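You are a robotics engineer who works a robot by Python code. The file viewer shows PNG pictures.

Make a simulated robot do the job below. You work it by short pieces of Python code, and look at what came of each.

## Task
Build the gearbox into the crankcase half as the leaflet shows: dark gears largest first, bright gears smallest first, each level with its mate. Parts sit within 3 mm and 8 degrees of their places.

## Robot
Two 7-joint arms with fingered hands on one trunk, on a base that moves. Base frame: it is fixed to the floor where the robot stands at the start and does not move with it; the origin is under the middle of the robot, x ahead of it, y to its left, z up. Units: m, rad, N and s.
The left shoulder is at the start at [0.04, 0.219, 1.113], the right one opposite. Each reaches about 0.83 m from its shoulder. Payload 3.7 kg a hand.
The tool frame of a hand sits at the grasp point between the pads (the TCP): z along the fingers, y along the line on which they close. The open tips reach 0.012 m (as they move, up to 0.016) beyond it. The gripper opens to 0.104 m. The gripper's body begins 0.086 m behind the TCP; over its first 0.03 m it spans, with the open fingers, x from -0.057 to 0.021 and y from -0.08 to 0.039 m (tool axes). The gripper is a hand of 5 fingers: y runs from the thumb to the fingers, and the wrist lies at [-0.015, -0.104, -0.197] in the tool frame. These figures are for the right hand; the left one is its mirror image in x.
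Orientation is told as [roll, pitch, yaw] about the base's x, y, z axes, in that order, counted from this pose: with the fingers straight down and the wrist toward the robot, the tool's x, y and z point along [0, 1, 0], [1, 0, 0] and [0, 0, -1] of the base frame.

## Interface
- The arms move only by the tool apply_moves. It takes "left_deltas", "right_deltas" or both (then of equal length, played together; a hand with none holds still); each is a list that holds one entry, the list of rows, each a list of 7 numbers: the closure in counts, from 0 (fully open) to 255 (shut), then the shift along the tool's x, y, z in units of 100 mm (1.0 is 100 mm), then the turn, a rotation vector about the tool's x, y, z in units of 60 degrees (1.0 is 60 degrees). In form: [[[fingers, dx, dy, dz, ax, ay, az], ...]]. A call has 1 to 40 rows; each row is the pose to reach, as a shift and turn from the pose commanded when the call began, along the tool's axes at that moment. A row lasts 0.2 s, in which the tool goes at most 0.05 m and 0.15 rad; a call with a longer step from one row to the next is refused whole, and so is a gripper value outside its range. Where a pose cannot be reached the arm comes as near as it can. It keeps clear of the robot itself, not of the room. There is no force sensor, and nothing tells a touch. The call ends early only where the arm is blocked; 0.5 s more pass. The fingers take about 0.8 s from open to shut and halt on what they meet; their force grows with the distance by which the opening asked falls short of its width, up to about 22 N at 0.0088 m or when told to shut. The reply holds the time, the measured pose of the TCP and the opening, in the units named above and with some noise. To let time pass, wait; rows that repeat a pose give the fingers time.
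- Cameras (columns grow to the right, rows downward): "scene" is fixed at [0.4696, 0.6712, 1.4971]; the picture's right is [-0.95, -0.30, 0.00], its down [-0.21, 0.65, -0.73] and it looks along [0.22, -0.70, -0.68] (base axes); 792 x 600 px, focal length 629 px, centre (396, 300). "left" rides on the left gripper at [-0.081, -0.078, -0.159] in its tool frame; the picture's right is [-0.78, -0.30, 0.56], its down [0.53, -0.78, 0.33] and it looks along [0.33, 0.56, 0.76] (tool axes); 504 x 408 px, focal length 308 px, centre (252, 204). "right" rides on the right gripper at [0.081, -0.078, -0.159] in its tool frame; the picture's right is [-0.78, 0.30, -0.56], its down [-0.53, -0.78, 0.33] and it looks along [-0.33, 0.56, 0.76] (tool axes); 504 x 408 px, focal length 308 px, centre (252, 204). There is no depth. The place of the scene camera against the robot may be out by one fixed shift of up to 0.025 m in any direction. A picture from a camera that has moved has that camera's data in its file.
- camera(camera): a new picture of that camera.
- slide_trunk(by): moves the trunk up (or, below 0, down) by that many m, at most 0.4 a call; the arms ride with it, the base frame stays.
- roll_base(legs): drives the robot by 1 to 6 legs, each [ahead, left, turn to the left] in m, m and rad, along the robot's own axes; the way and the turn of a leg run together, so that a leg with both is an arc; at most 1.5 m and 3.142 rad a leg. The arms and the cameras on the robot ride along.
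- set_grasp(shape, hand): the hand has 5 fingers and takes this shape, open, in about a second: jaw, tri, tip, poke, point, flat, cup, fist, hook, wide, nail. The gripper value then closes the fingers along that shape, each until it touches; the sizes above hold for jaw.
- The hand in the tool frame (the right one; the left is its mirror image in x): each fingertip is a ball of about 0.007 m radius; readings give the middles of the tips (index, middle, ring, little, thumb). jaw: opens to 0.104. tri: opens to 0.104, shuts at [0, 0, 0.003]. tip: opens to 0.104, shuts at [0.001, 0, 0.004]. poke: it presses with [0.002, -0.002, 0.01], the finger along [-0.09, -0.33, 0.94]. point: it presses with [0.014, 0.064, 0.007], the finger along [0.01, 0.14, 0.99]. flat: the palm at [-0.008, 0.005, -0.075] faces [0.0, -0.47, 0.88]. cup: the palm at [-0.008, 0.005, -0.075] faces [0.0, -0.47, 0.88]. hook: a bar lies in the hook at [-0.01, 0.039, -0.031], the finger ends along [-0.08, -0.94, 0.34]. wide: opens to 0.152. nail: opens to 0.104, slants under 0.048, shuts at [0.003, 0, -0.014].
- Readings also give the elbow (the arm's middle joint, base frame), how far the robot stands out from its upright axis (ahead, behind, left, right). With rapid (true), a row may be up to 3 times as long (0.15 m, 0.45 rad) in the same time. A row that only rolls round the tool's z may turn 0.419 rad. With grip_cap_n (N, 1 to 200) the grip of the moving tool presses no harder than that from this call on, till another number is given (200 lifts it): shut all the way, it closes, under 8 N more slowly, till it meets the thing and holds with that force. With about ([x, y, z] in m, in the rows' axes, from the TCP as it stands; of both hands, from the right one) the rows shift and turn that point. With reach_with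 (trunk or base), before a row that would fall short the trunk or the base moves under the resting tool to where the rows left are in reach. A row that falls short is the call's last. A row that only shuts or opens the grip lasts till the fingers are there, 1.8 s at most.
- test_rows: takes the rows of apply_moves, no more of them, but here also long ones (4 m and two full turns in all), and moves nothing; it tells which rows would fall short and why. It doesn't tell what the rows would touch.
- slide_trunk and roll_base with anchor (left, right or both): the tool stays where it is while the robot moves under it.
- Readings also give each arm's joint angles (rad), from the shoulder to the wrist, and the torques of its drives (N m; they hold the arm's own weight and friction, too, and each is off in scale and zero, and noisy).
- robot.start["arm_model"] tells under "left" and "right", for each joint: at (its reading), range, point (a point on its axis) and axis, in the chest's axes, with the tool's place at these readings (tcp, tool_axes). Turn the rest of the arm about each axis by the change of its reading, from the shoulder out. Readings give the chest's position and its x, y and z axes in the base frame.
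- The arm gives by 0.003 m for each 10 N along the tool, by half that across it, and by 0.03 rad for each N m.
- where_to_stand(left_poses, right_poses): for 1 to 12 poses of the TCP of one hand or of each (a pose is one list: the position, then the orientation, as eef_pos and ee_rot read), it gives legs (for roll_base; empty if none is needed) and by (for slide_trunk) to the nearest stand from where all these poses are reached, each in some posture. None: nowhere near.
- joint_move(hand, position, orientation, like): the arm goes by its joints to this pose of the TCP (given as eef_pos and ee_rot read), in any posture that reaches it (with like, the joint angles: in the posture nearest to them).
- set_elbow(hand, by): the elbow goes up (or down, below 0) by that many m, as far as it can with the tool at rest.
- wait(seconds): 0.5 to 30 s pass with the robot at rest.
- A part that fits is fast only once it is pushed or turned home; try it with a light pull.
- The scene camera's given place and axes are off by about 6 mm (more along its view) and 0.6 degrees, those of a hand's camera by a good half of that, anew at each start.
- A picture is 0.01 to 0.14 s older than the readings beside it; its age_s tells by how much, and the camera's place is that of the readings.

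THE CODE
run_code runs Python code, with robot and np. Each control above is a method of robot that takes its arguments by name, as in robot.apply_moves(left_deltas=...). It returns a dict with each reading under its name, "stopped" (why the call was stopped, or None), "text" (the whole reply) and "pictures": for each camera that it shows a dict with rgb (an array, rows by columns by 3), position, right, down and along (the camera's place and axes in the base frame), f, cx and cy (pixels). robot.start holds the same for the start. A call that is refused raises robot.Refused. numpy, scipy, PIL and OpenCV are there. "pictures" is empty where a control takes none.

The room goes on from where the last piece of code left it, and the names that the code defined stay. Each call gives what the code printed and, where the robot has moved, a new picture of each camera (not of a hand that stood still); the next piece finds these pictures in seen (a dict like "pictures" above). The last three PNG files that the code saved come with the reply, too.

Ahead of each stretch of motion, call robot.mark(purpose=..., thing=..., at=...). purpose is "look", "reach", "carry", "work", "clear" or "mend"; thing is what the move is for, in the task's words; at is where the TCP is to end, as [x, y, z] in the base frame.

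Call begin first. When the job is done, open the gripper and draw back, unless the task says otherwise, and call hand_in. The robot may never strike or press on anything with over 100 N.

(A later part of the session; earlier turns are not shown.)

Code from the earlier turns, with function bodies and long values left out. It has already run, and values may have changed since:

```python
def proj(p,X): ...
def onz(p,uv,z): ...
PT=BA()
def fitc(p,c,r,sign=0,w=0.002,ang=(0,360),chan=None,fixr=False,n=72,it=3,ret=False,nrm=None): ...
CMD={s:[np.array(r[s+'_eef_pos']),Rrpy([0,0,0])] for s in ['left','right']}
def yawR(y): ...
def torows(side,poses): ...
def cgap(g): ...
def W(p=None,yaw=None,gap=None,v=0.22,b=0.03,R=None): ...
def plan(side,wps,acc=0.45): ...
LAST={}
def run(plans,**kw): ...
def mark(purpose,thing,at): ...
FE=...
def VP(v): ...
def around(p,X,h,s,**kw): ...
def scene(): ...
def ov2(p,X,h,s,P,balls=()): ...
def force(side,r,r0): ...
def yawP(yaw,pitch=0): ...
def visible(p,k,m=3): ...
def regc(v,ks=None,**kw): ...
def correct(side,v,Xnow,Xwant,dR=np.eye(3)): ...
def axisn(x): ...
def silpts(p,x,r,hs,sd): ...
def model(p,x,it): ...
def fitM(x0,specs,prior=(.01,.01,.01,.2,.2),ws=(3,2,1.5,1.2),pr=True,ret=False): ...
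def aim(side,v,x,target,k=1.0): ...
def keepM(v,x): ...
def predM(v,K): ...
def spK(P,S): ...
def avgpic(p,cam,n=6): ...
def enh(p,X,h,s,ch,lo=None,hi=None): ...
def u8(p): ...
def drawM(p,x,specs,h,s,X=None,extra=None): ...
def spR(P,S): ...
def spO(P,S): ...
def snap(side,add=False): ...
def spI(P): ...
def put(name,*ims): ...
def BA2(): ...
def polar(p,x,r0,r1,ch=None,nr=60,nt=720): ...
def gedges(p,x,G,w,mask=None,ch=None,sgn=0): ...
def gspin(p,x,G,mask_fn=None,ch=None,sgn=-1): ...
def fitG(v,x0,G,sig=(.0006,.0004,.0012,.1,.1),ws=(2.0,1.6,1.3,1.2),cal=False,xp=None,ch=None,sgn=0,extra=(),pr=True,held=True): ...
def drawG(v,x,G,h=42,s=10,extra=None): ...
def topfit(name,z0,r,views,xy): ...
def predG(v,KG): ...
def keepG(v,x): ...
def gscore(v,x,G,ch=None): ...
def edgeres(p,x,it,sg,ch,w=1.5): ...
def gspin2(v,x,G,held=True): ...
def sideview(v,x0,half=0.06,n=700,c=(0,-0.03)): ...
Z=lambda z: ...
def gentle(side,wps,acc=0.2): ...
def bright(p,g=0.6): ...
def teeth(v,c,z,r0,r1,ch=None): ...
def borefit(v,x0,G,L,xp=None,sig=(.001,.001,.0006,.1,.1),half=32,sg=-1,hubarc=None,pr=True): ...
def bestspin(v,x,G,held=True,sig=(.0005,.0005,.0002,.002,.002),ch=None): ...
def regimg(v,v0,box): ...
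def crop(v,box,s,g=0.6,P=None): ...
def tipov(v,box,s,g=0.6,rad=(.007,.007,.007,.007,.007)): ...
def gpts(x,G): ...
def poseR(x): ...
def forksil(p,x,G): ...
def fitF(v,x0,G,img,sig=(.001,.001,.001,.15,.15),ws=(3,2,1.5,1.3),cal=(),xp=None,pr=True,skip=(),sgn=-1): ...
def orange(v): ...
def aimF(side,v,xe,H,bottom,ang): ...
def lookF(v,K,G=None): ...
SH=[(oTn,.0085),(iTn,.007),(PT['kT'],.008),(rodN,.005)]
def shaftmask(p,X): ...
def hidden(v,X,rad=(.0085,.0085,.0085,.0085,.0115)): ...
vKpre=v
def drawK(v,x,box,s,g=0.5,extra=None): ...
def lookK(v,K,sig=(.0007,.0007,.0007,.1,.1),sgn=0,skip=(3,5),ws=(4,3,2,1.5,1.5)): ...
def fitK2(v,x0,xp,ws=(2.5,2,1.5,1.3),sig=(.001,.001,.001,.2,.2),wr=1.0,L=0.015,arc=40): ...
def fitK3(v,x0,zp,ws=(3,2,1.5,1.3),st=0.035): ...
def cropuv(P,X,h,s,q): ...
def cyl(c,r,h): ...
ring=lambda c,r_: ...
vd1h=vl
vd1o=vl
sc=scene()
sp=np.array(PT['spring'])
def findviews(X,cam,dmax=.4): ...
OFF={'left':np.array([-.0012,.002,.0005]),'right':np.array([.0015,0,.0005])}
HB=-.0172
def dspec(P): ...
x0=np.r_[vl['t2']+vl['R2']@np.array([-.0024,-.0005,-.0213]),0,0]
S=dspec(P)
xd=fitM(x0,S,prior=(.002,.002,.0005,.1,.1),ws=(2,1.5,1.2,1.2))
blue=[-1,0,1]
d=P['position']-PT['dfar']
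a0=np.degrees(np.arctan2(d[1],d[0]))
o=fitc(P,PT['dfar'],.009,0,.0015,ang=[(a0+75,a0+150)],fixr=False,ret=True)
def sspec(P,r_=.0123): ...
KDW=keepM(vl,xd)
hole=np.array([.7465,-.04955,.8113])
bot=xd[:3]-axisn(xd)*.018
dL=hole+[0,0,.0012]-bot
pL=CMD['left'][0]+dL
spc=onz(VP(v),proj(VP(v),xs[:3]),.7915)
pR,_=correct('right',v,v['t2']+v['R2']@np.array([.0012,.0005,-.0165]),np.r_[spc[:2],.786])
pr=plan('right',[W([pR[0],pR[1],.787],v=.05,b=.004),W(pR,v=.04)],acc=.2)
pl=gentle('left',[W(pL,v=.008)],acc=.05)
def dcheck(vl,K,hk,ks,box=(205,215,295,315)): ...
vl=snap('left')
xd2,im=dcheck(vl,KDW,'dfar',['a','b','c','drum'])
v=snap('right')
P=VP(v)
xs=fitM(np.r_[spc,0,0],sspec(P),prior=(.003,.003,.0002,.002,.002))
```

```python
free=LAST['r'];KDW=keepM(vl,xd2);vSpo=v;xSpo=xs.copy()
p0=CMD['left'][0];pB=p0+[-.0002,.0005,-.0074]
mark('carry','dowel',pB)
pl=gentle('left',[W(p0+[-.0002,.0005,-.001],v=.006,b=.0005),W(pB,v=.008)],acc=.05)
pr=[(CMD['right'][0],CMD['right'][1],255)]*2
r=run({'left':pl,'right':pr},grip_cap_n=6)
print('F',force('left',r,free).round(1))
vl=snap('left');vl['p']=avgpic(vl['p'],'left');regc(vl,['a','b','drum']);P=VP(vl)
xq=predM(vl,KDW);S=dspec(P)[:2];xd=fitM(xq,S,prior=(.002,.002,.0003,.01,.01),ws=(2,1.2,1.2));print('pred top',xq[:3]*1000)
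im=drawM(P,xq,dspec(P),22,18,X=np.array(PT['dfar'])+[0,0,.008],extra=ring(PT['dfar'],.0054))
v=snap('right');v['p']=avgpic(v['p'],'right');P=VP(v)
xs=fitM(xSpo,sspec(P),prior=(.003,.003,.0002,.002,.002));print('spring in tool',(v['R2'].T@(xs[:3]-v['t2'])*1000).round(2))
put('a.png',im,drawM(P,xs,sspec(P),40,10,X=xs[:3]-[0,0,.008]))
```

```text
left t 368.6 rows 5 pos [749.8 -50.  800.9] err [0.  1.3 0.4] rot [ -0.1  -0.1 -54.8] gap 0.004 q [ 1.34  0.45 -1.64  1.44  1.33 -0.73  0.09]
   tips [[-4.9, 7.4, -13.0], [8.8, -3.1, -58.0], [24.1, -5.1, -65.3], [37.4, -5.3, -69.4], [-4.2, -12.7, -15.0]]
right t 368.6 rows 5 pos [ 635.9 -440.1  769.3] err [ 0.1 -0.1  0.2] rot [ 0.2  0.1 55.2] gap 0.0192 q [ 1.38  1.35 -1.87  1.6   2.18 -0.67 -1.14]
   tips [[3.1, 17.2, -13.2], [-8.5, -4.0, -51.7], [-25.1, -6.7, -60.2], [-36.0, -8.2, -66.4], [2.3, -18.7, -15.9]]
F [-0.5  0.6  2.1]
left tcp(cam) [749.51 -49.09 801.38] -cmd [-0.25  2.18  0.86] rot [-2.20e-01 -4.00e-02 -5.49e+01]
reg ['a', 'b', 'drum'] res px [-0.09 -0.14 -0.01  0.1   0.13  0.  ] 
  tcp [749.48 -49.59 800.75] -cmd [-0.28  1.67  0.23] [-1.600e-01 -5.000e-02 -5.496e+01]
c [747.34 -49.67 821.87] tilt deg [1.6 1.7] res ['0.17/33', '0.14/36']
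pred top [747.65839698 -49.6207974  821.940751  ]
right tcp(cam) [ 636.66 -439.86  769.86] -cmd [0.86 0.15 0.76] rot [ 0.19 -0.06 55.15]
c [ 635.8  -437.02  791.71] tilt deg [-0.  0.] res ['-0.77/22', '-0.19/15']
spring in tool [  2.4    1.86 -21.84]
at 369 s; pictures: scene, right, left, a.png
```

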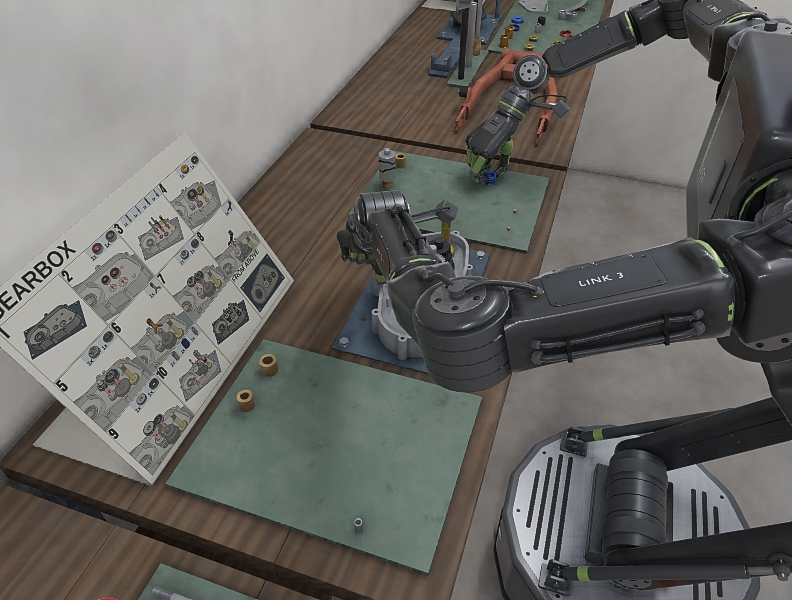

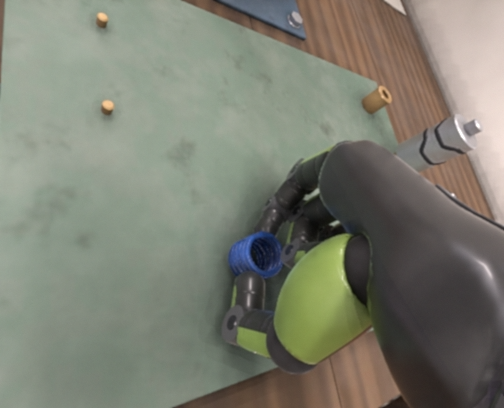

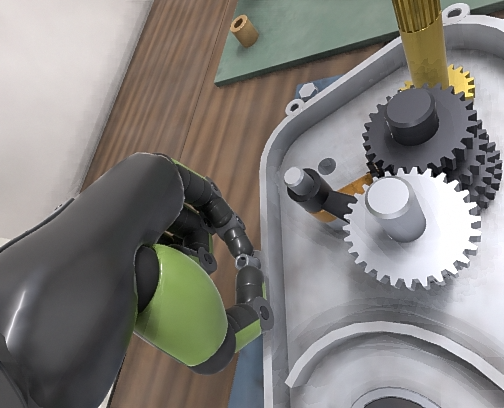

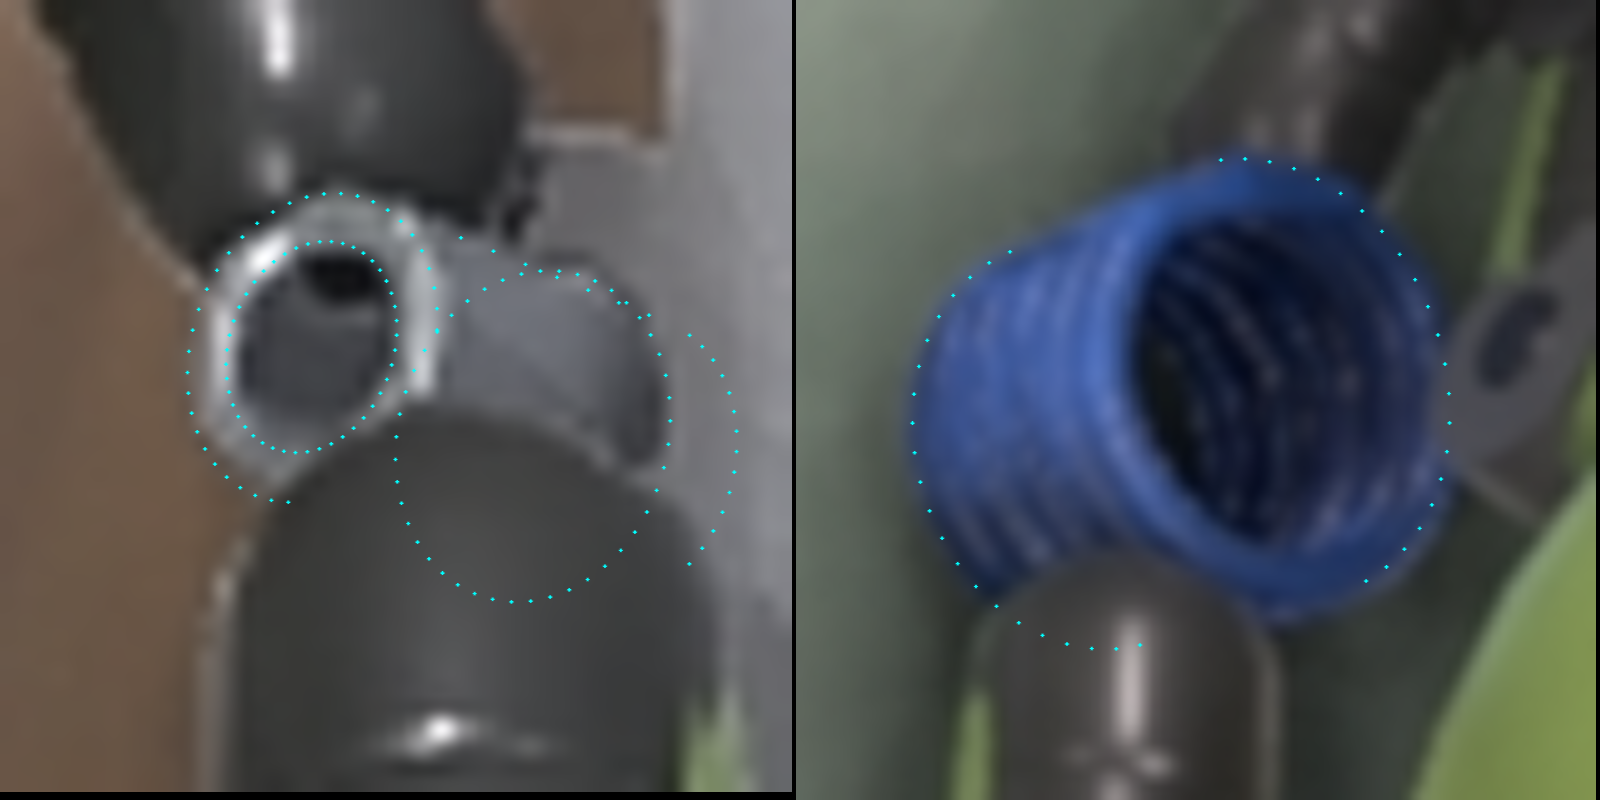

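```python
vSpg=v
mark('clear','dowel',CMD['left'][0])
r=run({'left':[(CMD['left'][0],CMD['left'][1],cgap(.016))]*2})
vl=snap('left');vl['p']=avgpic(vl['p'],'left');regc(vl,['a','b','drum']);P=VP(vl)
def dtop(P,hk,z0,dxy=(0,0)):
    x0=np.r_[np.array(PT[hk][:2])+dxy,z0,0,0]
    return fitM(x0,dspec(P)[:2],prior=(.00015,.00015,.01,.002,.002),ws=(2.5,1.5,1.2,1.2))
hs=np.array([np.r_[PT['dfar'][:2],z] for z in np.arange(.8113,.826,.002)])
put('a.png',ov2(u8(bright(P,.8)),np.array(PT['dfar'])+[0,0,.008],26,16,np.vstack([hs,ring(PT['dfar'],.0054)])))
xd=dtop(P,'dfar',.821,(.0003,-.0003))
```

```text
left t 370.1 rows 2 pos [749.7 -50.  800.6] err [-0.1  1.3  0.1] rot [ -0.1   0.1 -54.8] gap 0.0163 q [ 1.34  0.45 -1.64  1.44  1.33 -0.73  0.09]
   tips [[-3.4, 15.1, -13.0], [7.6, -4.0, -46.5], [25.1, -7.6, -55.7], [37.0, -8.1, -62.3], [-1.8, -15.8, -15.0]]
left tcp(cam) [749.53 -49.06 801.13] -cmd [-0.22  2.21  0.6 ] rot [-2.40e-01 -2.00e-02 -5.49e+01]
reg ['a', 'b', 'drum'] res px [ 0.08 -0.06  0.    0.01 -0.07  0.03] 
  tcp [749.17 -49.4  800.92] -cmd [-0.59  1.87  0.4 ] [ -0.23   0.   -55.01]
c [746.46 -49.38 820.91] tilt deg [0. 0.] res ['0.12/34', '-0.06/45']
at 370 s; pictures: scene, left, a.png
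```

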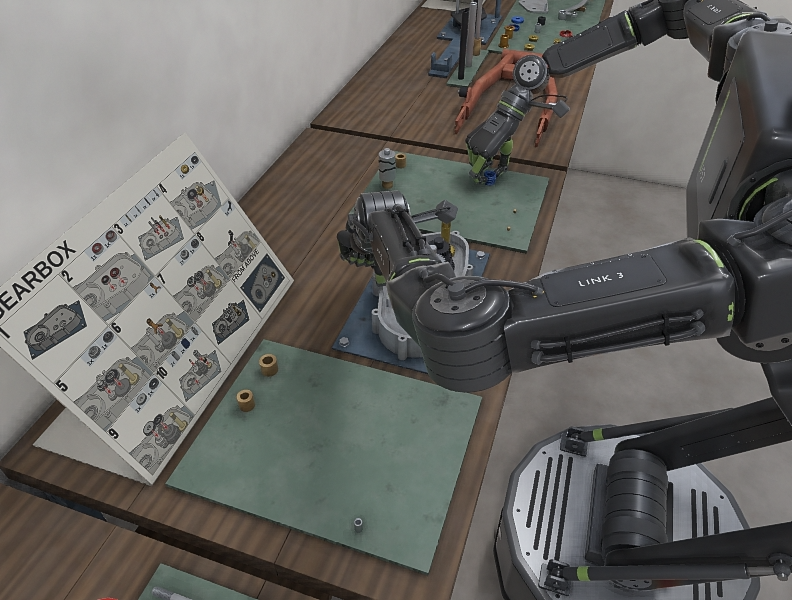

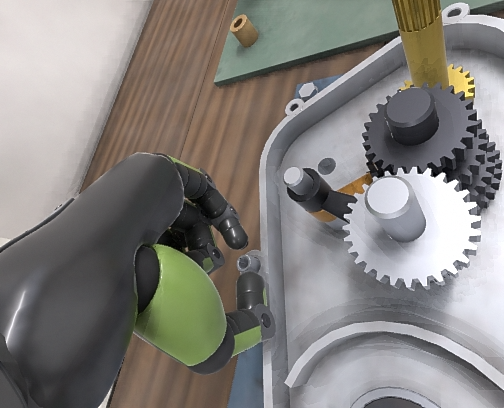

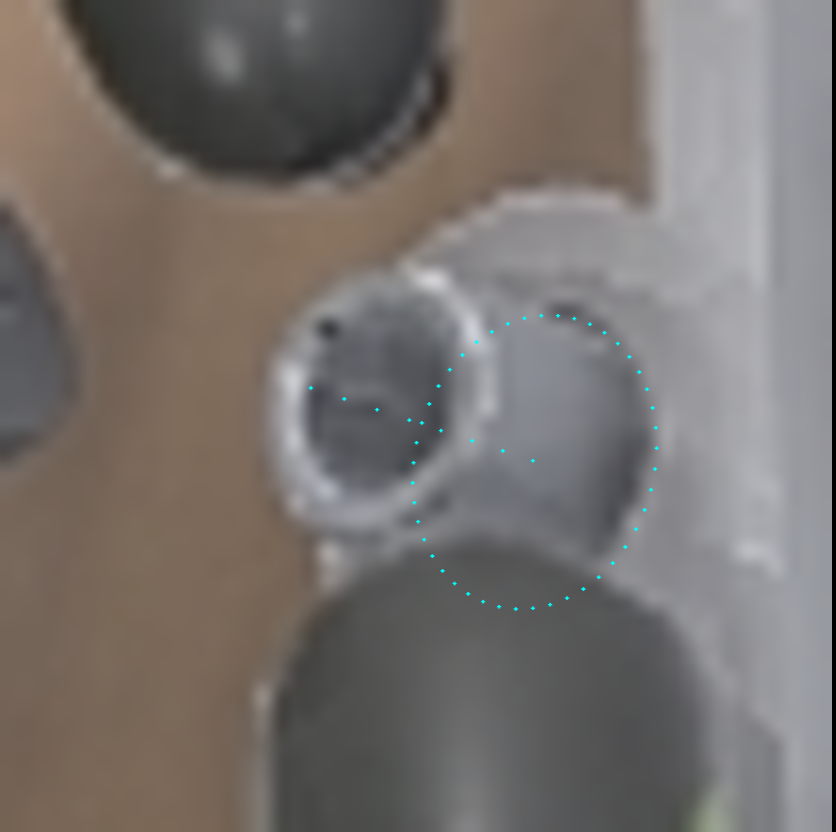

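```python
vd1done=vl
Xl=np.array([.91,.10,.84])
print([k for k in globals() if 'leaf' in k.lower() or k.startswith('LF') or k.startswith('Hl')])
import os;print(os.listdir('.'))
put('a.png',crop(vd1o,(0,40,190,250),5,.9),crop(vd1h,(0,60,190,250),5,.9))
L=findviews(np.array([.92,.08,.83]),'left',.36);L2=findviews(np.array([.92,.08,.83]),'right',.42)
```

```text
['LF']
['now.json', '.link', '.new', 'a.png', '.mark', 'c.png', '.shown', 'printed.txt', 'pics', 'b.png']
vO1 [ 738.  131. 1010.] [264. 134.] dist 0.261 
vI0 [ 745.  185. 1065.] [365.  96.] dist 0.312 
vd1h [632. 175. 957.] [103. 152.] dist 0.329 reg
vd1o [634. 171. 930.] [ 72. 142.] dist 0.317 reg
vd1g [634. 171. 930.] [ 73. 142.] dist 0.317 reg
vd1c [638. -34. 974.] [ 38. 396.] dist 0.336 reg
at 370 s; pictures: a.png
```

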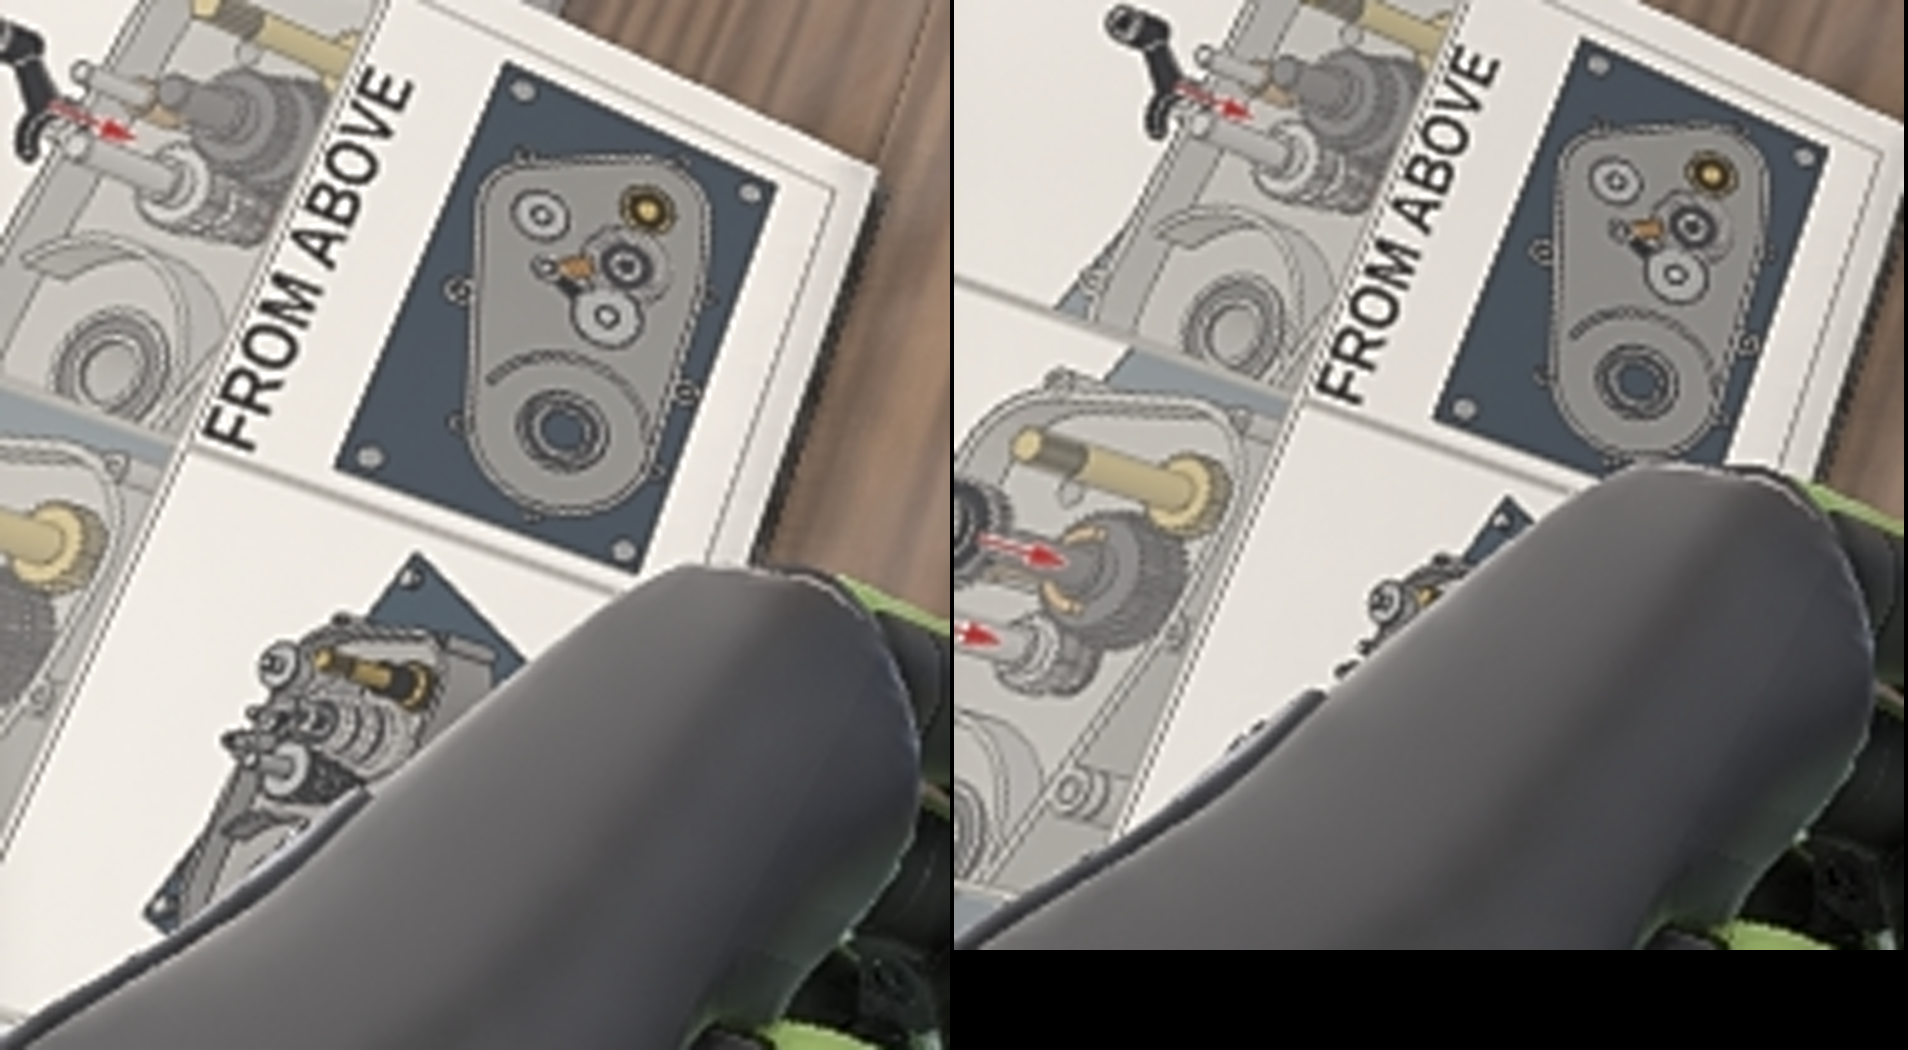

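```python
ims=[]
for nm in ['vB4done','vB3done','vFdone','vKdone','vD4done','vD3done']:
    q=globals()[nm];P=VP(q);c=np.array(PT['dnear']);d=P['position']-c
    print(nm,'angle',np.degrees(np.arctan2(np.hypot(*d[:2]),d[2])).round(1),proj(P,c).round(0))
    ims.append(np.vstack([around(u8(bright(P,.8)),c,20,8),ov2(u8(bright(P,.8)),c,20,8,np.vstack([ring(c,.0051),ring(c-[0,0,.009],.0051)]))]))
put('a.png',*ims)
```

```text
vB4done angle 14.1 [377. 359.]
vB3done angle 14.8 [376. 358.]
vFdone angle 1.9 [465. 391.]
vKdone angle 8.7 [463. 308.]
vD4done angle 28.6 [120. 173.]
vD3done angle 23.9 [105. 200.]
at 370 s; pictures: a.png
```

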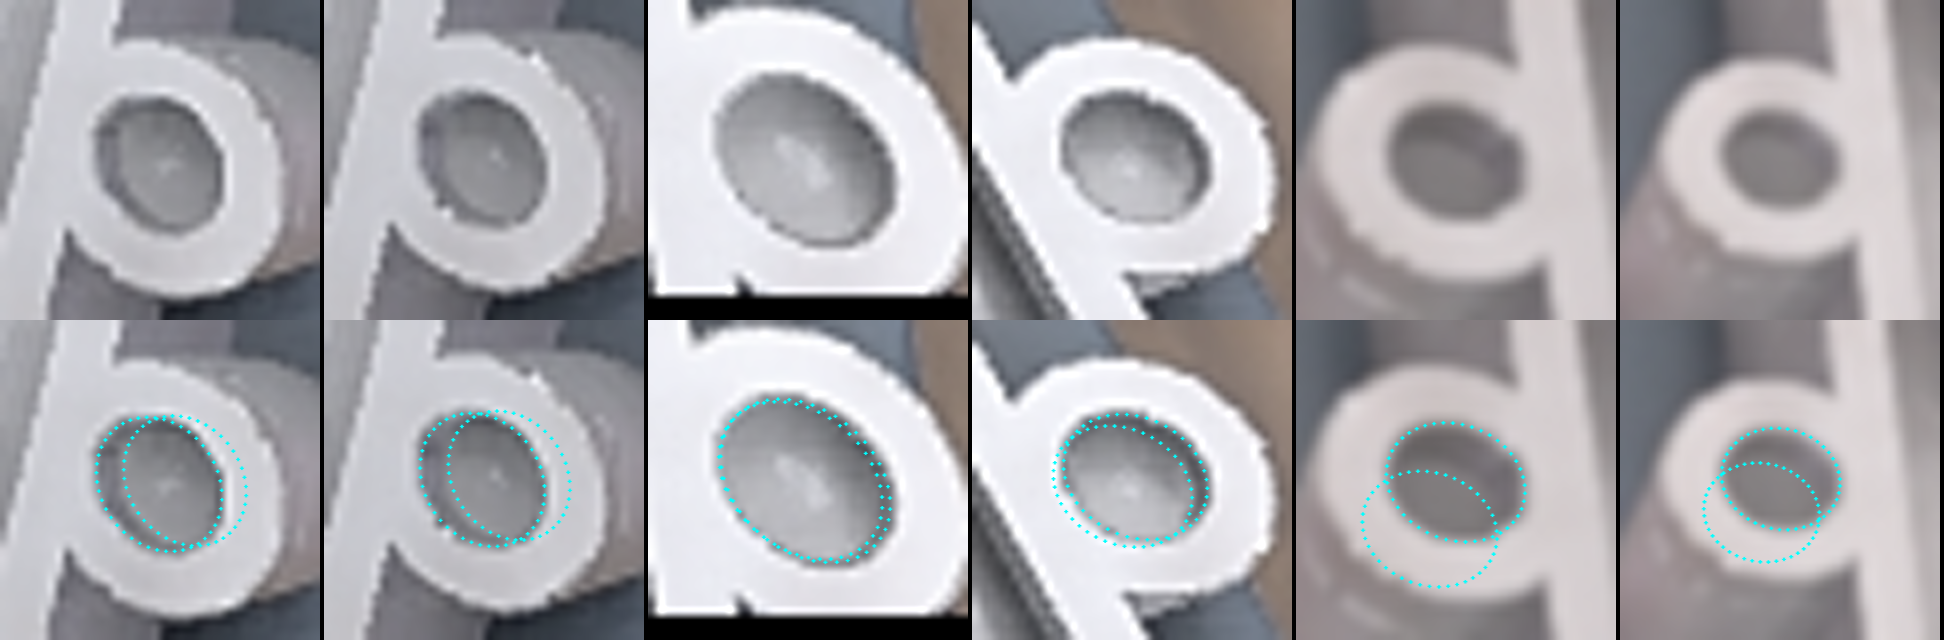

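```python
PT['dow1top']=np.array([.7462,-.0489,.8204])
d2=onz(VP(vKpre),proj(VP(vKpre),np.array([.62834,.36041,.78727])),.7892);print(d2*1000,(onz(VP(sc),proj(VP(sc),np.array([.63038,.36198,.78727])),.7892)*1000))
d2=np.array([.6285,.3625,.7892])
RL=yawR(22)
p0=CMD['left'][0]
pL=np.r_[d2[:2],.794]-RL@np.array([-.0015,.0005,0])-OFF['left']
wL=[W([p0[0],p0[1],.832],v=.12,b=.012),W([.735,.04,.84],b=.04,gap=.018),W([pL[0]+.008,pL[1]-.02,.835],R=RL,gap=.02,b=.03),W(pL,v=.08)]
pl=plan('left',wL)
sloc=vSpg['R2'].T@(xs[:3]-vSpg['t2']);RR=yawP(55,0)
kTn=np.array([.6589,-.1545,.8754])
pR=kTn+[0,0,.0035+.0205]-RR@sloc-OFF['right']
p0=CMD['right'][0]
wR=[W(p0+[0,0,.016],v=.04,b=.004),W([p0[0],p0[1]+.005,.85],v=.15,b=.04),W([pR[0]-.004,pR[1]-.06,.895],b=.04),W([pR[0],pR[1],.895],b=.012),W(pR,v=.05)]
pr=plan('right',wR,acc=.3)
n=max(len(pr),len(pl));print(pR,len(pr),len(pl),[round(float(np.linalg.norm(pr[min(i,len(pr)-1)][0]-pl[min(i,len(pl)-1)][0])),2) for i in range(n)])
t=robot.test_rows(right_deltas=[torows('right',pr+[pr[-1]]*(n-len(pr)))],left_deltas=[torows('left',pl+[pl[-1]]*(n-len(pl)))]);print(t['text'][:600])
more=[(np.r_[pL[:2],.767],RL,200),(np.r_[pL[:2],.84],RL,200),(np.array([.6,.1,.84]),RL,200),(np.array([.6,-.04,.84]),RL,200),(np.array([.6,-.04,.80]),RL,200)]
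t=robot.test_rows(left_deltas=[torows('left',pl+more)]);print(t['text'][:600])
```

```text
[628.70784052 360.52060994 789.2       ] [629.92969835 362.87486372 789.2       ]
[ 0.65829815 -0.15739777  0.87705753] 13 19 [0.41, 0.42, 0.45, 0.49, 0.49, 0.47, 0.45, 0.43, 0.41, 0.39, 0.39, 0.4, 0.42, 0.44, 0.47, 0.49, 0.51, 0.52, 0.53]
every row is in reach
left fingertips at the last pose, as now bent (base frame): [[0.643, 0.366, 0.808], [0.621, 0.369, 0.842], [0.612, 0.384, 0.851], [0.606, 0.394, 0.858], [0.613, 0.355, 0.81]]
right fingertips at the last pose, as now bent (base frame): [[0.665, -0.142, 0.89], [0.664, -0.165, 0.936], [0.676, -0.176, 0.942], [0.685, -0.183, 0.948], [0.646, -0.171, 0.892]]
every row is in reach
left fingertips at the last pose, as now bent (base frame): [[0.614, -0.036, 0.814], [0.593, -0.033, 0.848], [0.583, -0.018, 0.857], [0.578, -0.007, 0.864], [0.585, -0.047, 0.816]]
at 370 s; pictures: scene
```

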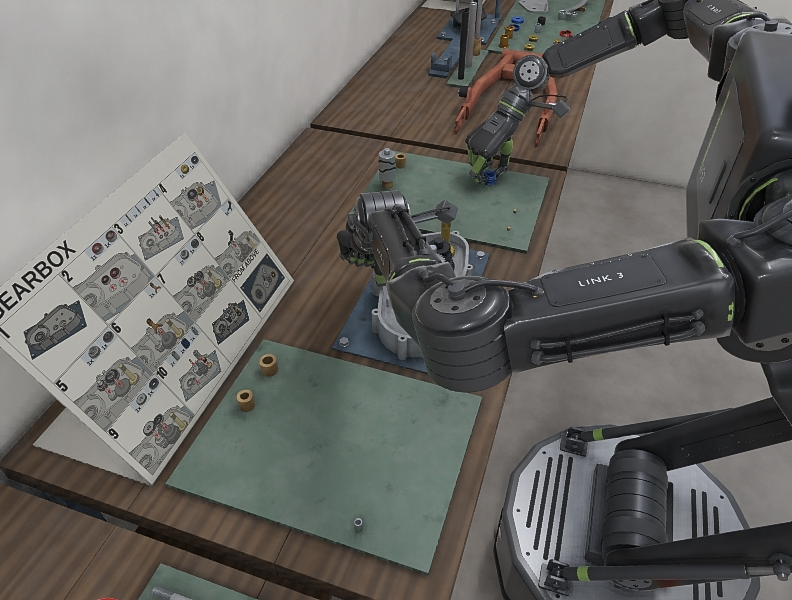

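```python
mark('carry','spring',pR)
r=run({'right':pr,'left':pl})
v=snap('right');v['p']=avgpic(v['p'],'right');regc(v,['dnear','f','crank','c','e','d'])
vl=snap('left');vl['p']=avgpic(vl['p'],'left')
P=VP(v);x0=np.r_[v['t2']+v['R2']@sloc,0,0]
put('a.png',ov2(u8(bright(P,.7)),x0[:3]-[0,0,.014],48,9,np.vstack([cyl(x0[:3],.0123,.019),ring(kTn,.0075)])),around(u8(bright(P,.7)),x0[:3]-[0,0,.014],48,9))
put('b.png',ov2(u8(VP(vl)),d2-[0,0,.008],30,12,cyl(d2,.0049,.0172)))
```

```text
right t 375.1 rows 19 pos [ 659.7 -155.8  877.8] err [1.4 1.6 0.7] rot [ 0.2  0.1 55.2] gap 0.0184 q [ 1.72  0.83 -1.93  1.98  1.39 -0.66  0.27]
   tips [[2.8, 15.4, -12.7], [-8.9, -2.9, -59.3], [-24.9, -3.8, -65.2], [-36.5, -5.5, -70.8], [3.0, -18.5, -15.0]]
left t 375.1 rows 19 pos [627.7 364.2 795.8] err [-1.   2.5  2.3] rot [ 0.1  0.1 21.9] gap 0.0186 q [ 1.15  1.48 -1.6   2.03  0.64 -0.92  1.34]
   tips [[-3.4, 16.6, -12.6], [8.7, -4.2, -46.9], [25.5, -7.1, -54.9], [36.8, -8.1, -62.2], [-2.5, -16.8, -15.0]]
right tcp(cam) [ 659.67 -156.19  879.18] -cmd [1.37 1.21 2.12] rot [3.000e-02 1.000e-02 5.524e+01]
reg ['dnear', 'f', 'crank', 'c', 'e', 'd'] res px [ 0.    0.07 -0.05 -0.09 -0.08  0.09  0.   -0.1   0.13  0.07 -0.01 -0.02] 
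  tcp [ 660.37 -156.14  877.89] -cmd [2.08 1.26 0.83] [-2.000e-02  1.000e-01  5.516e+01]
left tcp(cam) [626.91 363.2  794.78] -cmd [-1.77  1.49  1.28] rot [-0.07  0.27 21.91]
at 375 s; pictures: scene, right, left, a.png, b.png
```

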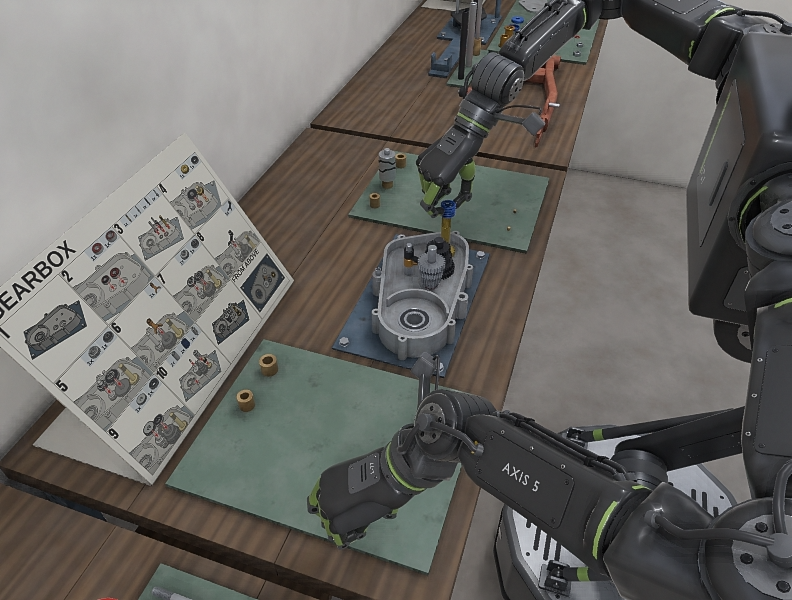

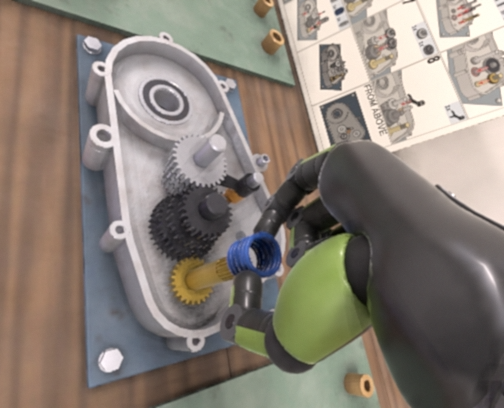

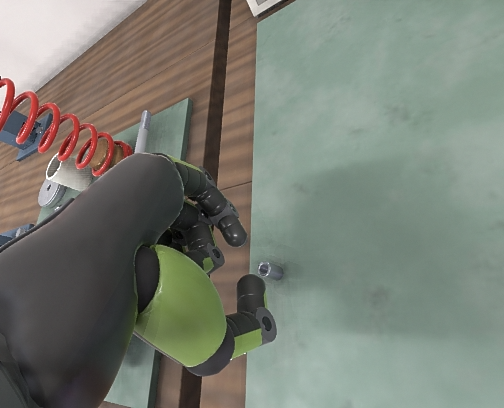

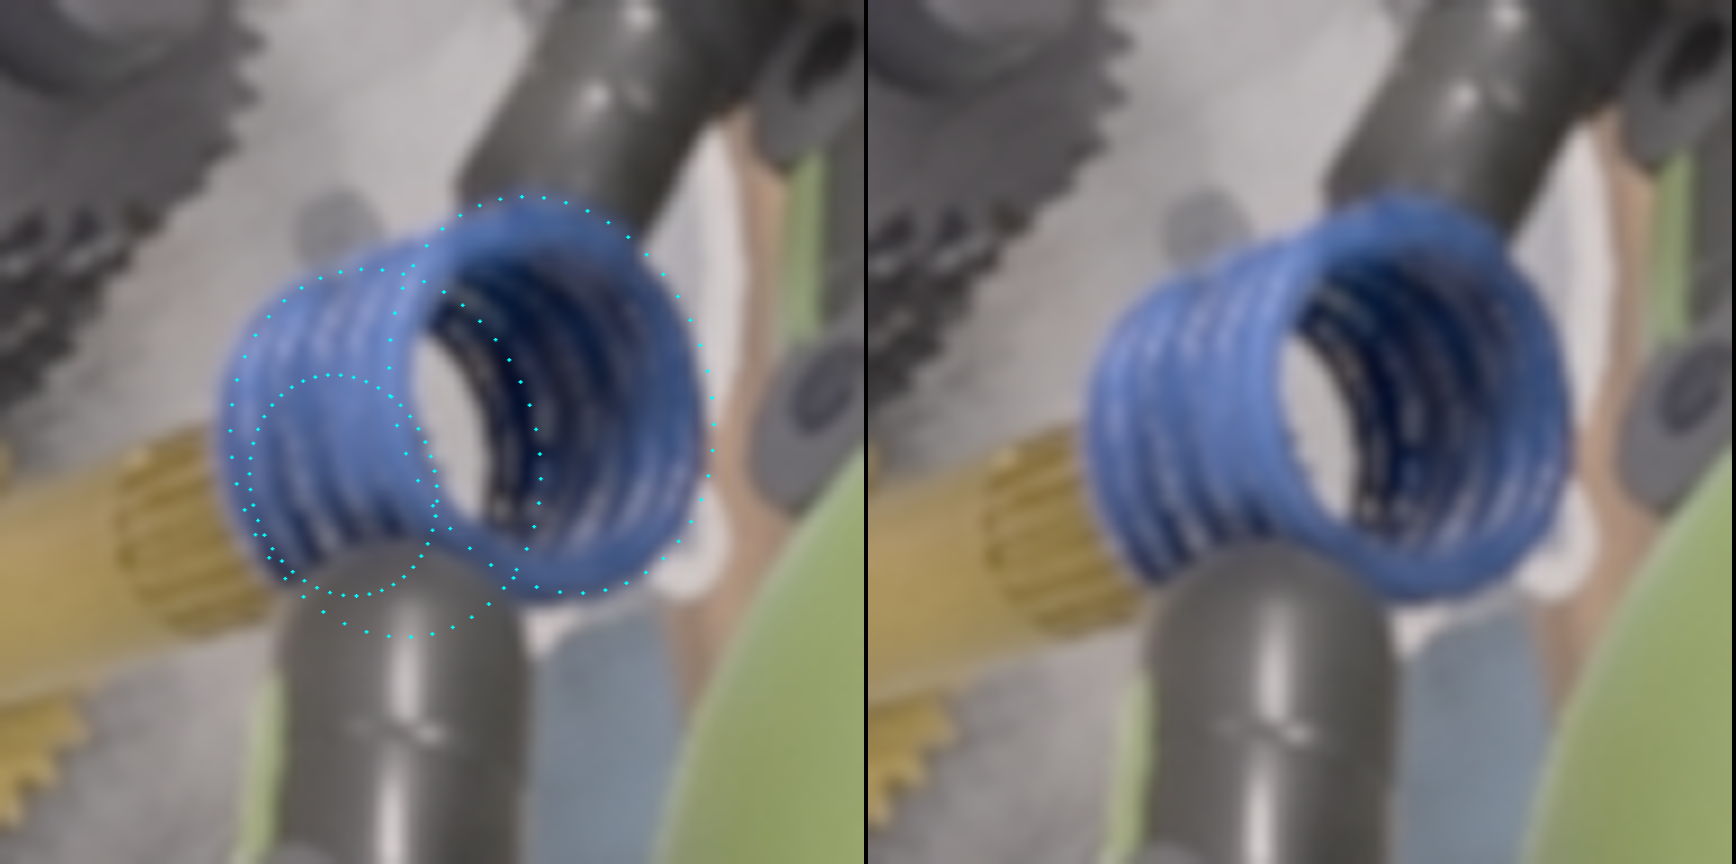

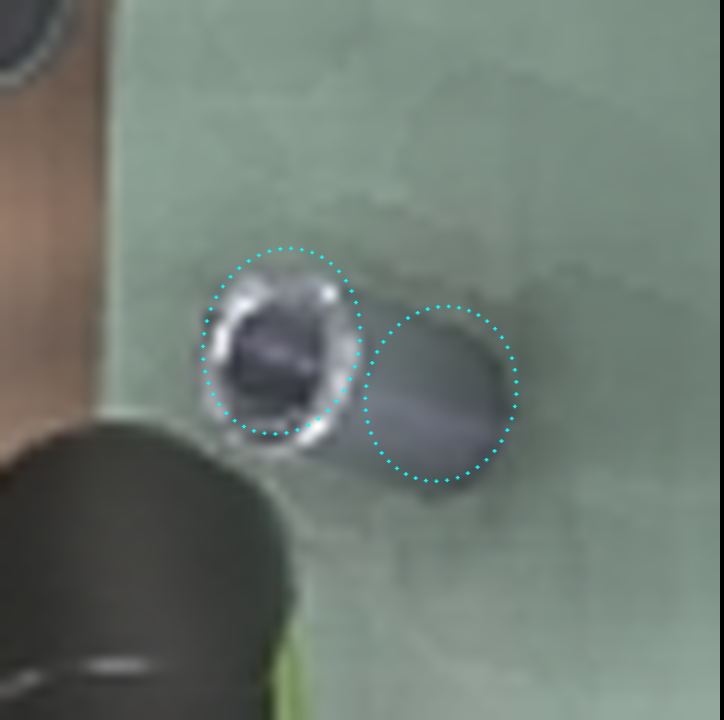

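```python
vSph=v;vd2h=vl
def sspec(P,ro=.0125,ri=.0092,hb=-.0188): return [(P,('a',ro,0,95,270),-1,blue),(P,('a',ro,hb,-20,75),-1,blue),(P,('s',ro,-.016,-.003,-1),-1,blue),(P,('a',ri,hb,150,215),0,None)]
for nm in ('vSp','vSpo'):
    q=globals()[nm];P=VP(q);xs0=fitM(np.r_[.6357,-.4379,.7915,0,0],sspec(P),prior=(.003,.003,.0002,.2,.2))
    put('b.png',drawM(P,xs0,sspec(P),40,10,X=xs0[:3]-[0,0,.008]))
P=VP(v);S=sspec(P)
xsh=fitM(np.r_[v['t2']+v['R2']@(sloc+[0,0,.0005]),0,0],S,prior=(.003,.003,.0005,.2,.2))
print('bottom - shaft',((xsh[:3]-axisn(xsh)*.0203-kTn)*1000).round(2))
yel=[1,0,-1]
KS=[(P,('s',.0073,-.055,-.018,1),-1,yel),(P,('s',.0073,-.055,-.018,-1),-1,yel)]
xk_=fitM(np.r_[kTn,0,0],KS,prior=(.001,.001,.0001,.003,.003))
sc=scene();sc['p']=avgpic(sc['p'],'scene',8);Ps=VP(sc)
put('a.png',drawM(P,xsh,S,60,7,X=xsh[:3]-[0,0,.03],extra=np.vstack([model(P,xk_,i[1])[0] for i in KS])),ov2(u8(bright(Ps,.7)),kTn,24,17,np.vstack([silpts(Ps,xsh,.0125,np.linspace(-.019,0,6),s_) for s_ in (1,-1)]+[silpts(Ps,np.r_[kTn,0,0],.0073,np.linspace(-.04,0,9),s_) for s_ in (1,-1)])))
P=VP(vl);o=fitc(P,d2+[-.001,-.0004,0],.0049,-1,.001);print(o,'dowel in tool',(vl['R2'].T@(o[0]-vl['t2'])*1000).round(2));d2v=o[0]
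```

```text
c [ 635.75 -437.82  791.55] tilt deg [-1.6  0.4] res ['-0.10/22', '-0.30/12', '-0.23/8', '-0.34/9']
c [ 636.95 -437.12  791.55] tilt deg [-1.6  5.6] res ['-0.30/18', '-0.14/12', '-0.05/8', '-0.05/7']
c [ 659.17 -153.44  899.44] tilt deg [1.  2.3] res ['-0.17/22', '-0.48/7', '0.38/8', '-0.05/9']
bottom - shaft [-0.54  1.43  3.76]
c [ 658.11 -154.62  875.4 ] tilt deg [-0.1 -0. ] res ['-0.09/16', '-0.21/23']
(array([0.62713666, 0.36253773, 0.7892    ]), np.float64(0.004733786013549975), np.float64(0.18850002353488526)) dowel in tool [-0.69 -0.01  5.58]
at 375 s; pictures: b.png, a.png
```

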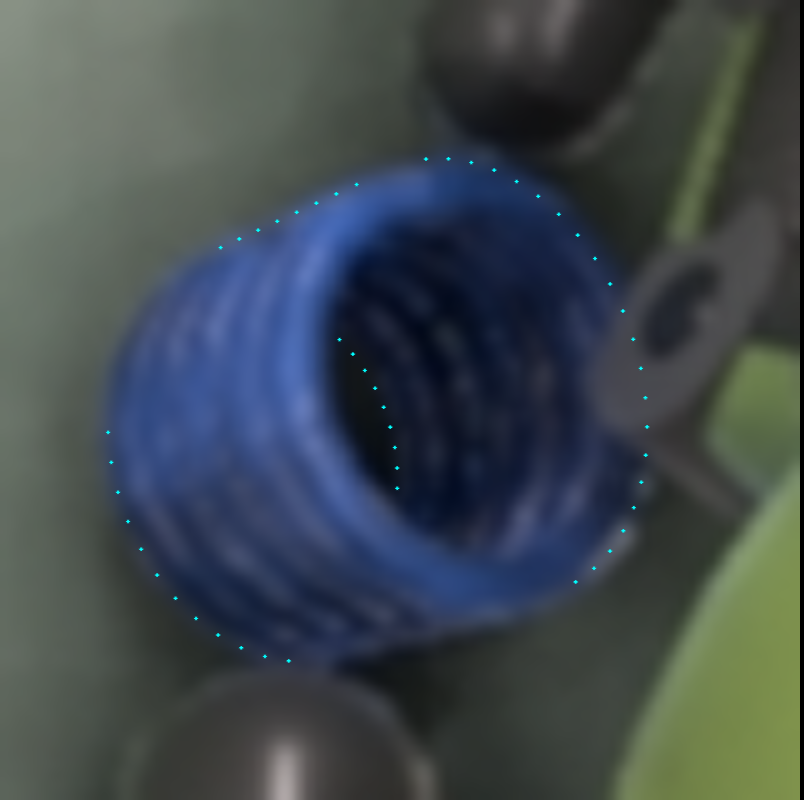

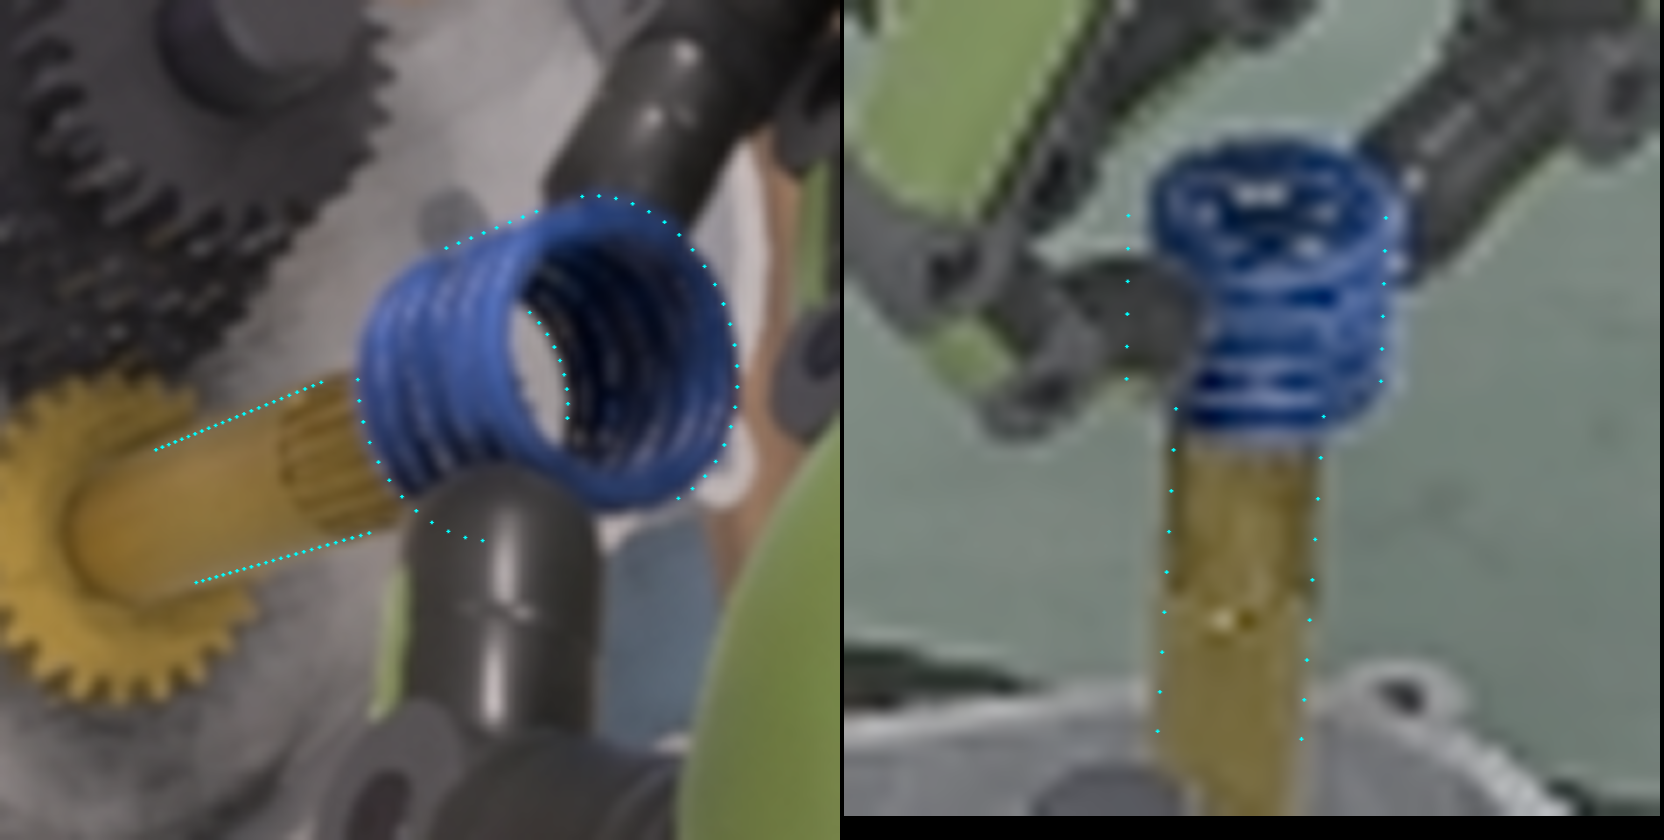

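```python
P=VP(v);Ps=VP(sc)
KS2=KS+[(Ps,('s',.0073,-.042,-.016,1),-1,yel),(Ps,('s',.0073,-.042,-.016,-1),-1,yel)]
xk_=fitM(np.r_[kTn,0,0],KS2,prior=(.002,.002,.0001,.003,.003))
S2=[sspec(P)[i] for i in (0,2,3)]+[(P,('a',.0125,-.0188,-75,40),-1,blue),(Ps,('a',.0125,0,85,275),-1,blue),(Ps,('s',.0125,-.018,-.009,1),-1,blue),(Ps,('a',.0125,-.0188,-20,80),-1,blue)]
for pz in (.0005,.003):
    y=fitM(xsh,S2,prior=(.003,.003,pz,.2,.2));print('bottom - shaft',((y[:3]-axisn(y)*.0203-xk_[:3])*1000).round(2))
put('a.png',drawM(P,y,S2,40,10,X=y[:3]-[0,0,.01]),drawM(Ps,y,S2,24,17,X=kTn,extra=np.vstack([model(Ps,xk_,i[1])[0] for i in KS2[2:]])))
```

```text
c [ 659.2  -154.39  875.4 ] tilt deg [-0. -0.] res ['-0.31/17', '-0.23/19', '-0.00/17', '-0.15/17']
c [ 658.21 -153.49  900.34] tilt deg [0.1 1.3] res ['-0.15/22', '0.31/8', '-0.00/9', '0.00/14', '-0.12/24', '-0.09/5', '-0.15/13']
bottom - shaft [-1.46  0.94  4.64]
c [ 658.01 -153.5   900.64] tilt deg [0.1 1.4] res ['-0.06/22', '0.36/8', '0.00/9', '0.03/14', '0.02/24', '-0.00/5', '-0.25/13']
bottom - shaft [-1.67  0.91  4.95]
at 375 s; pictures: a.png
```

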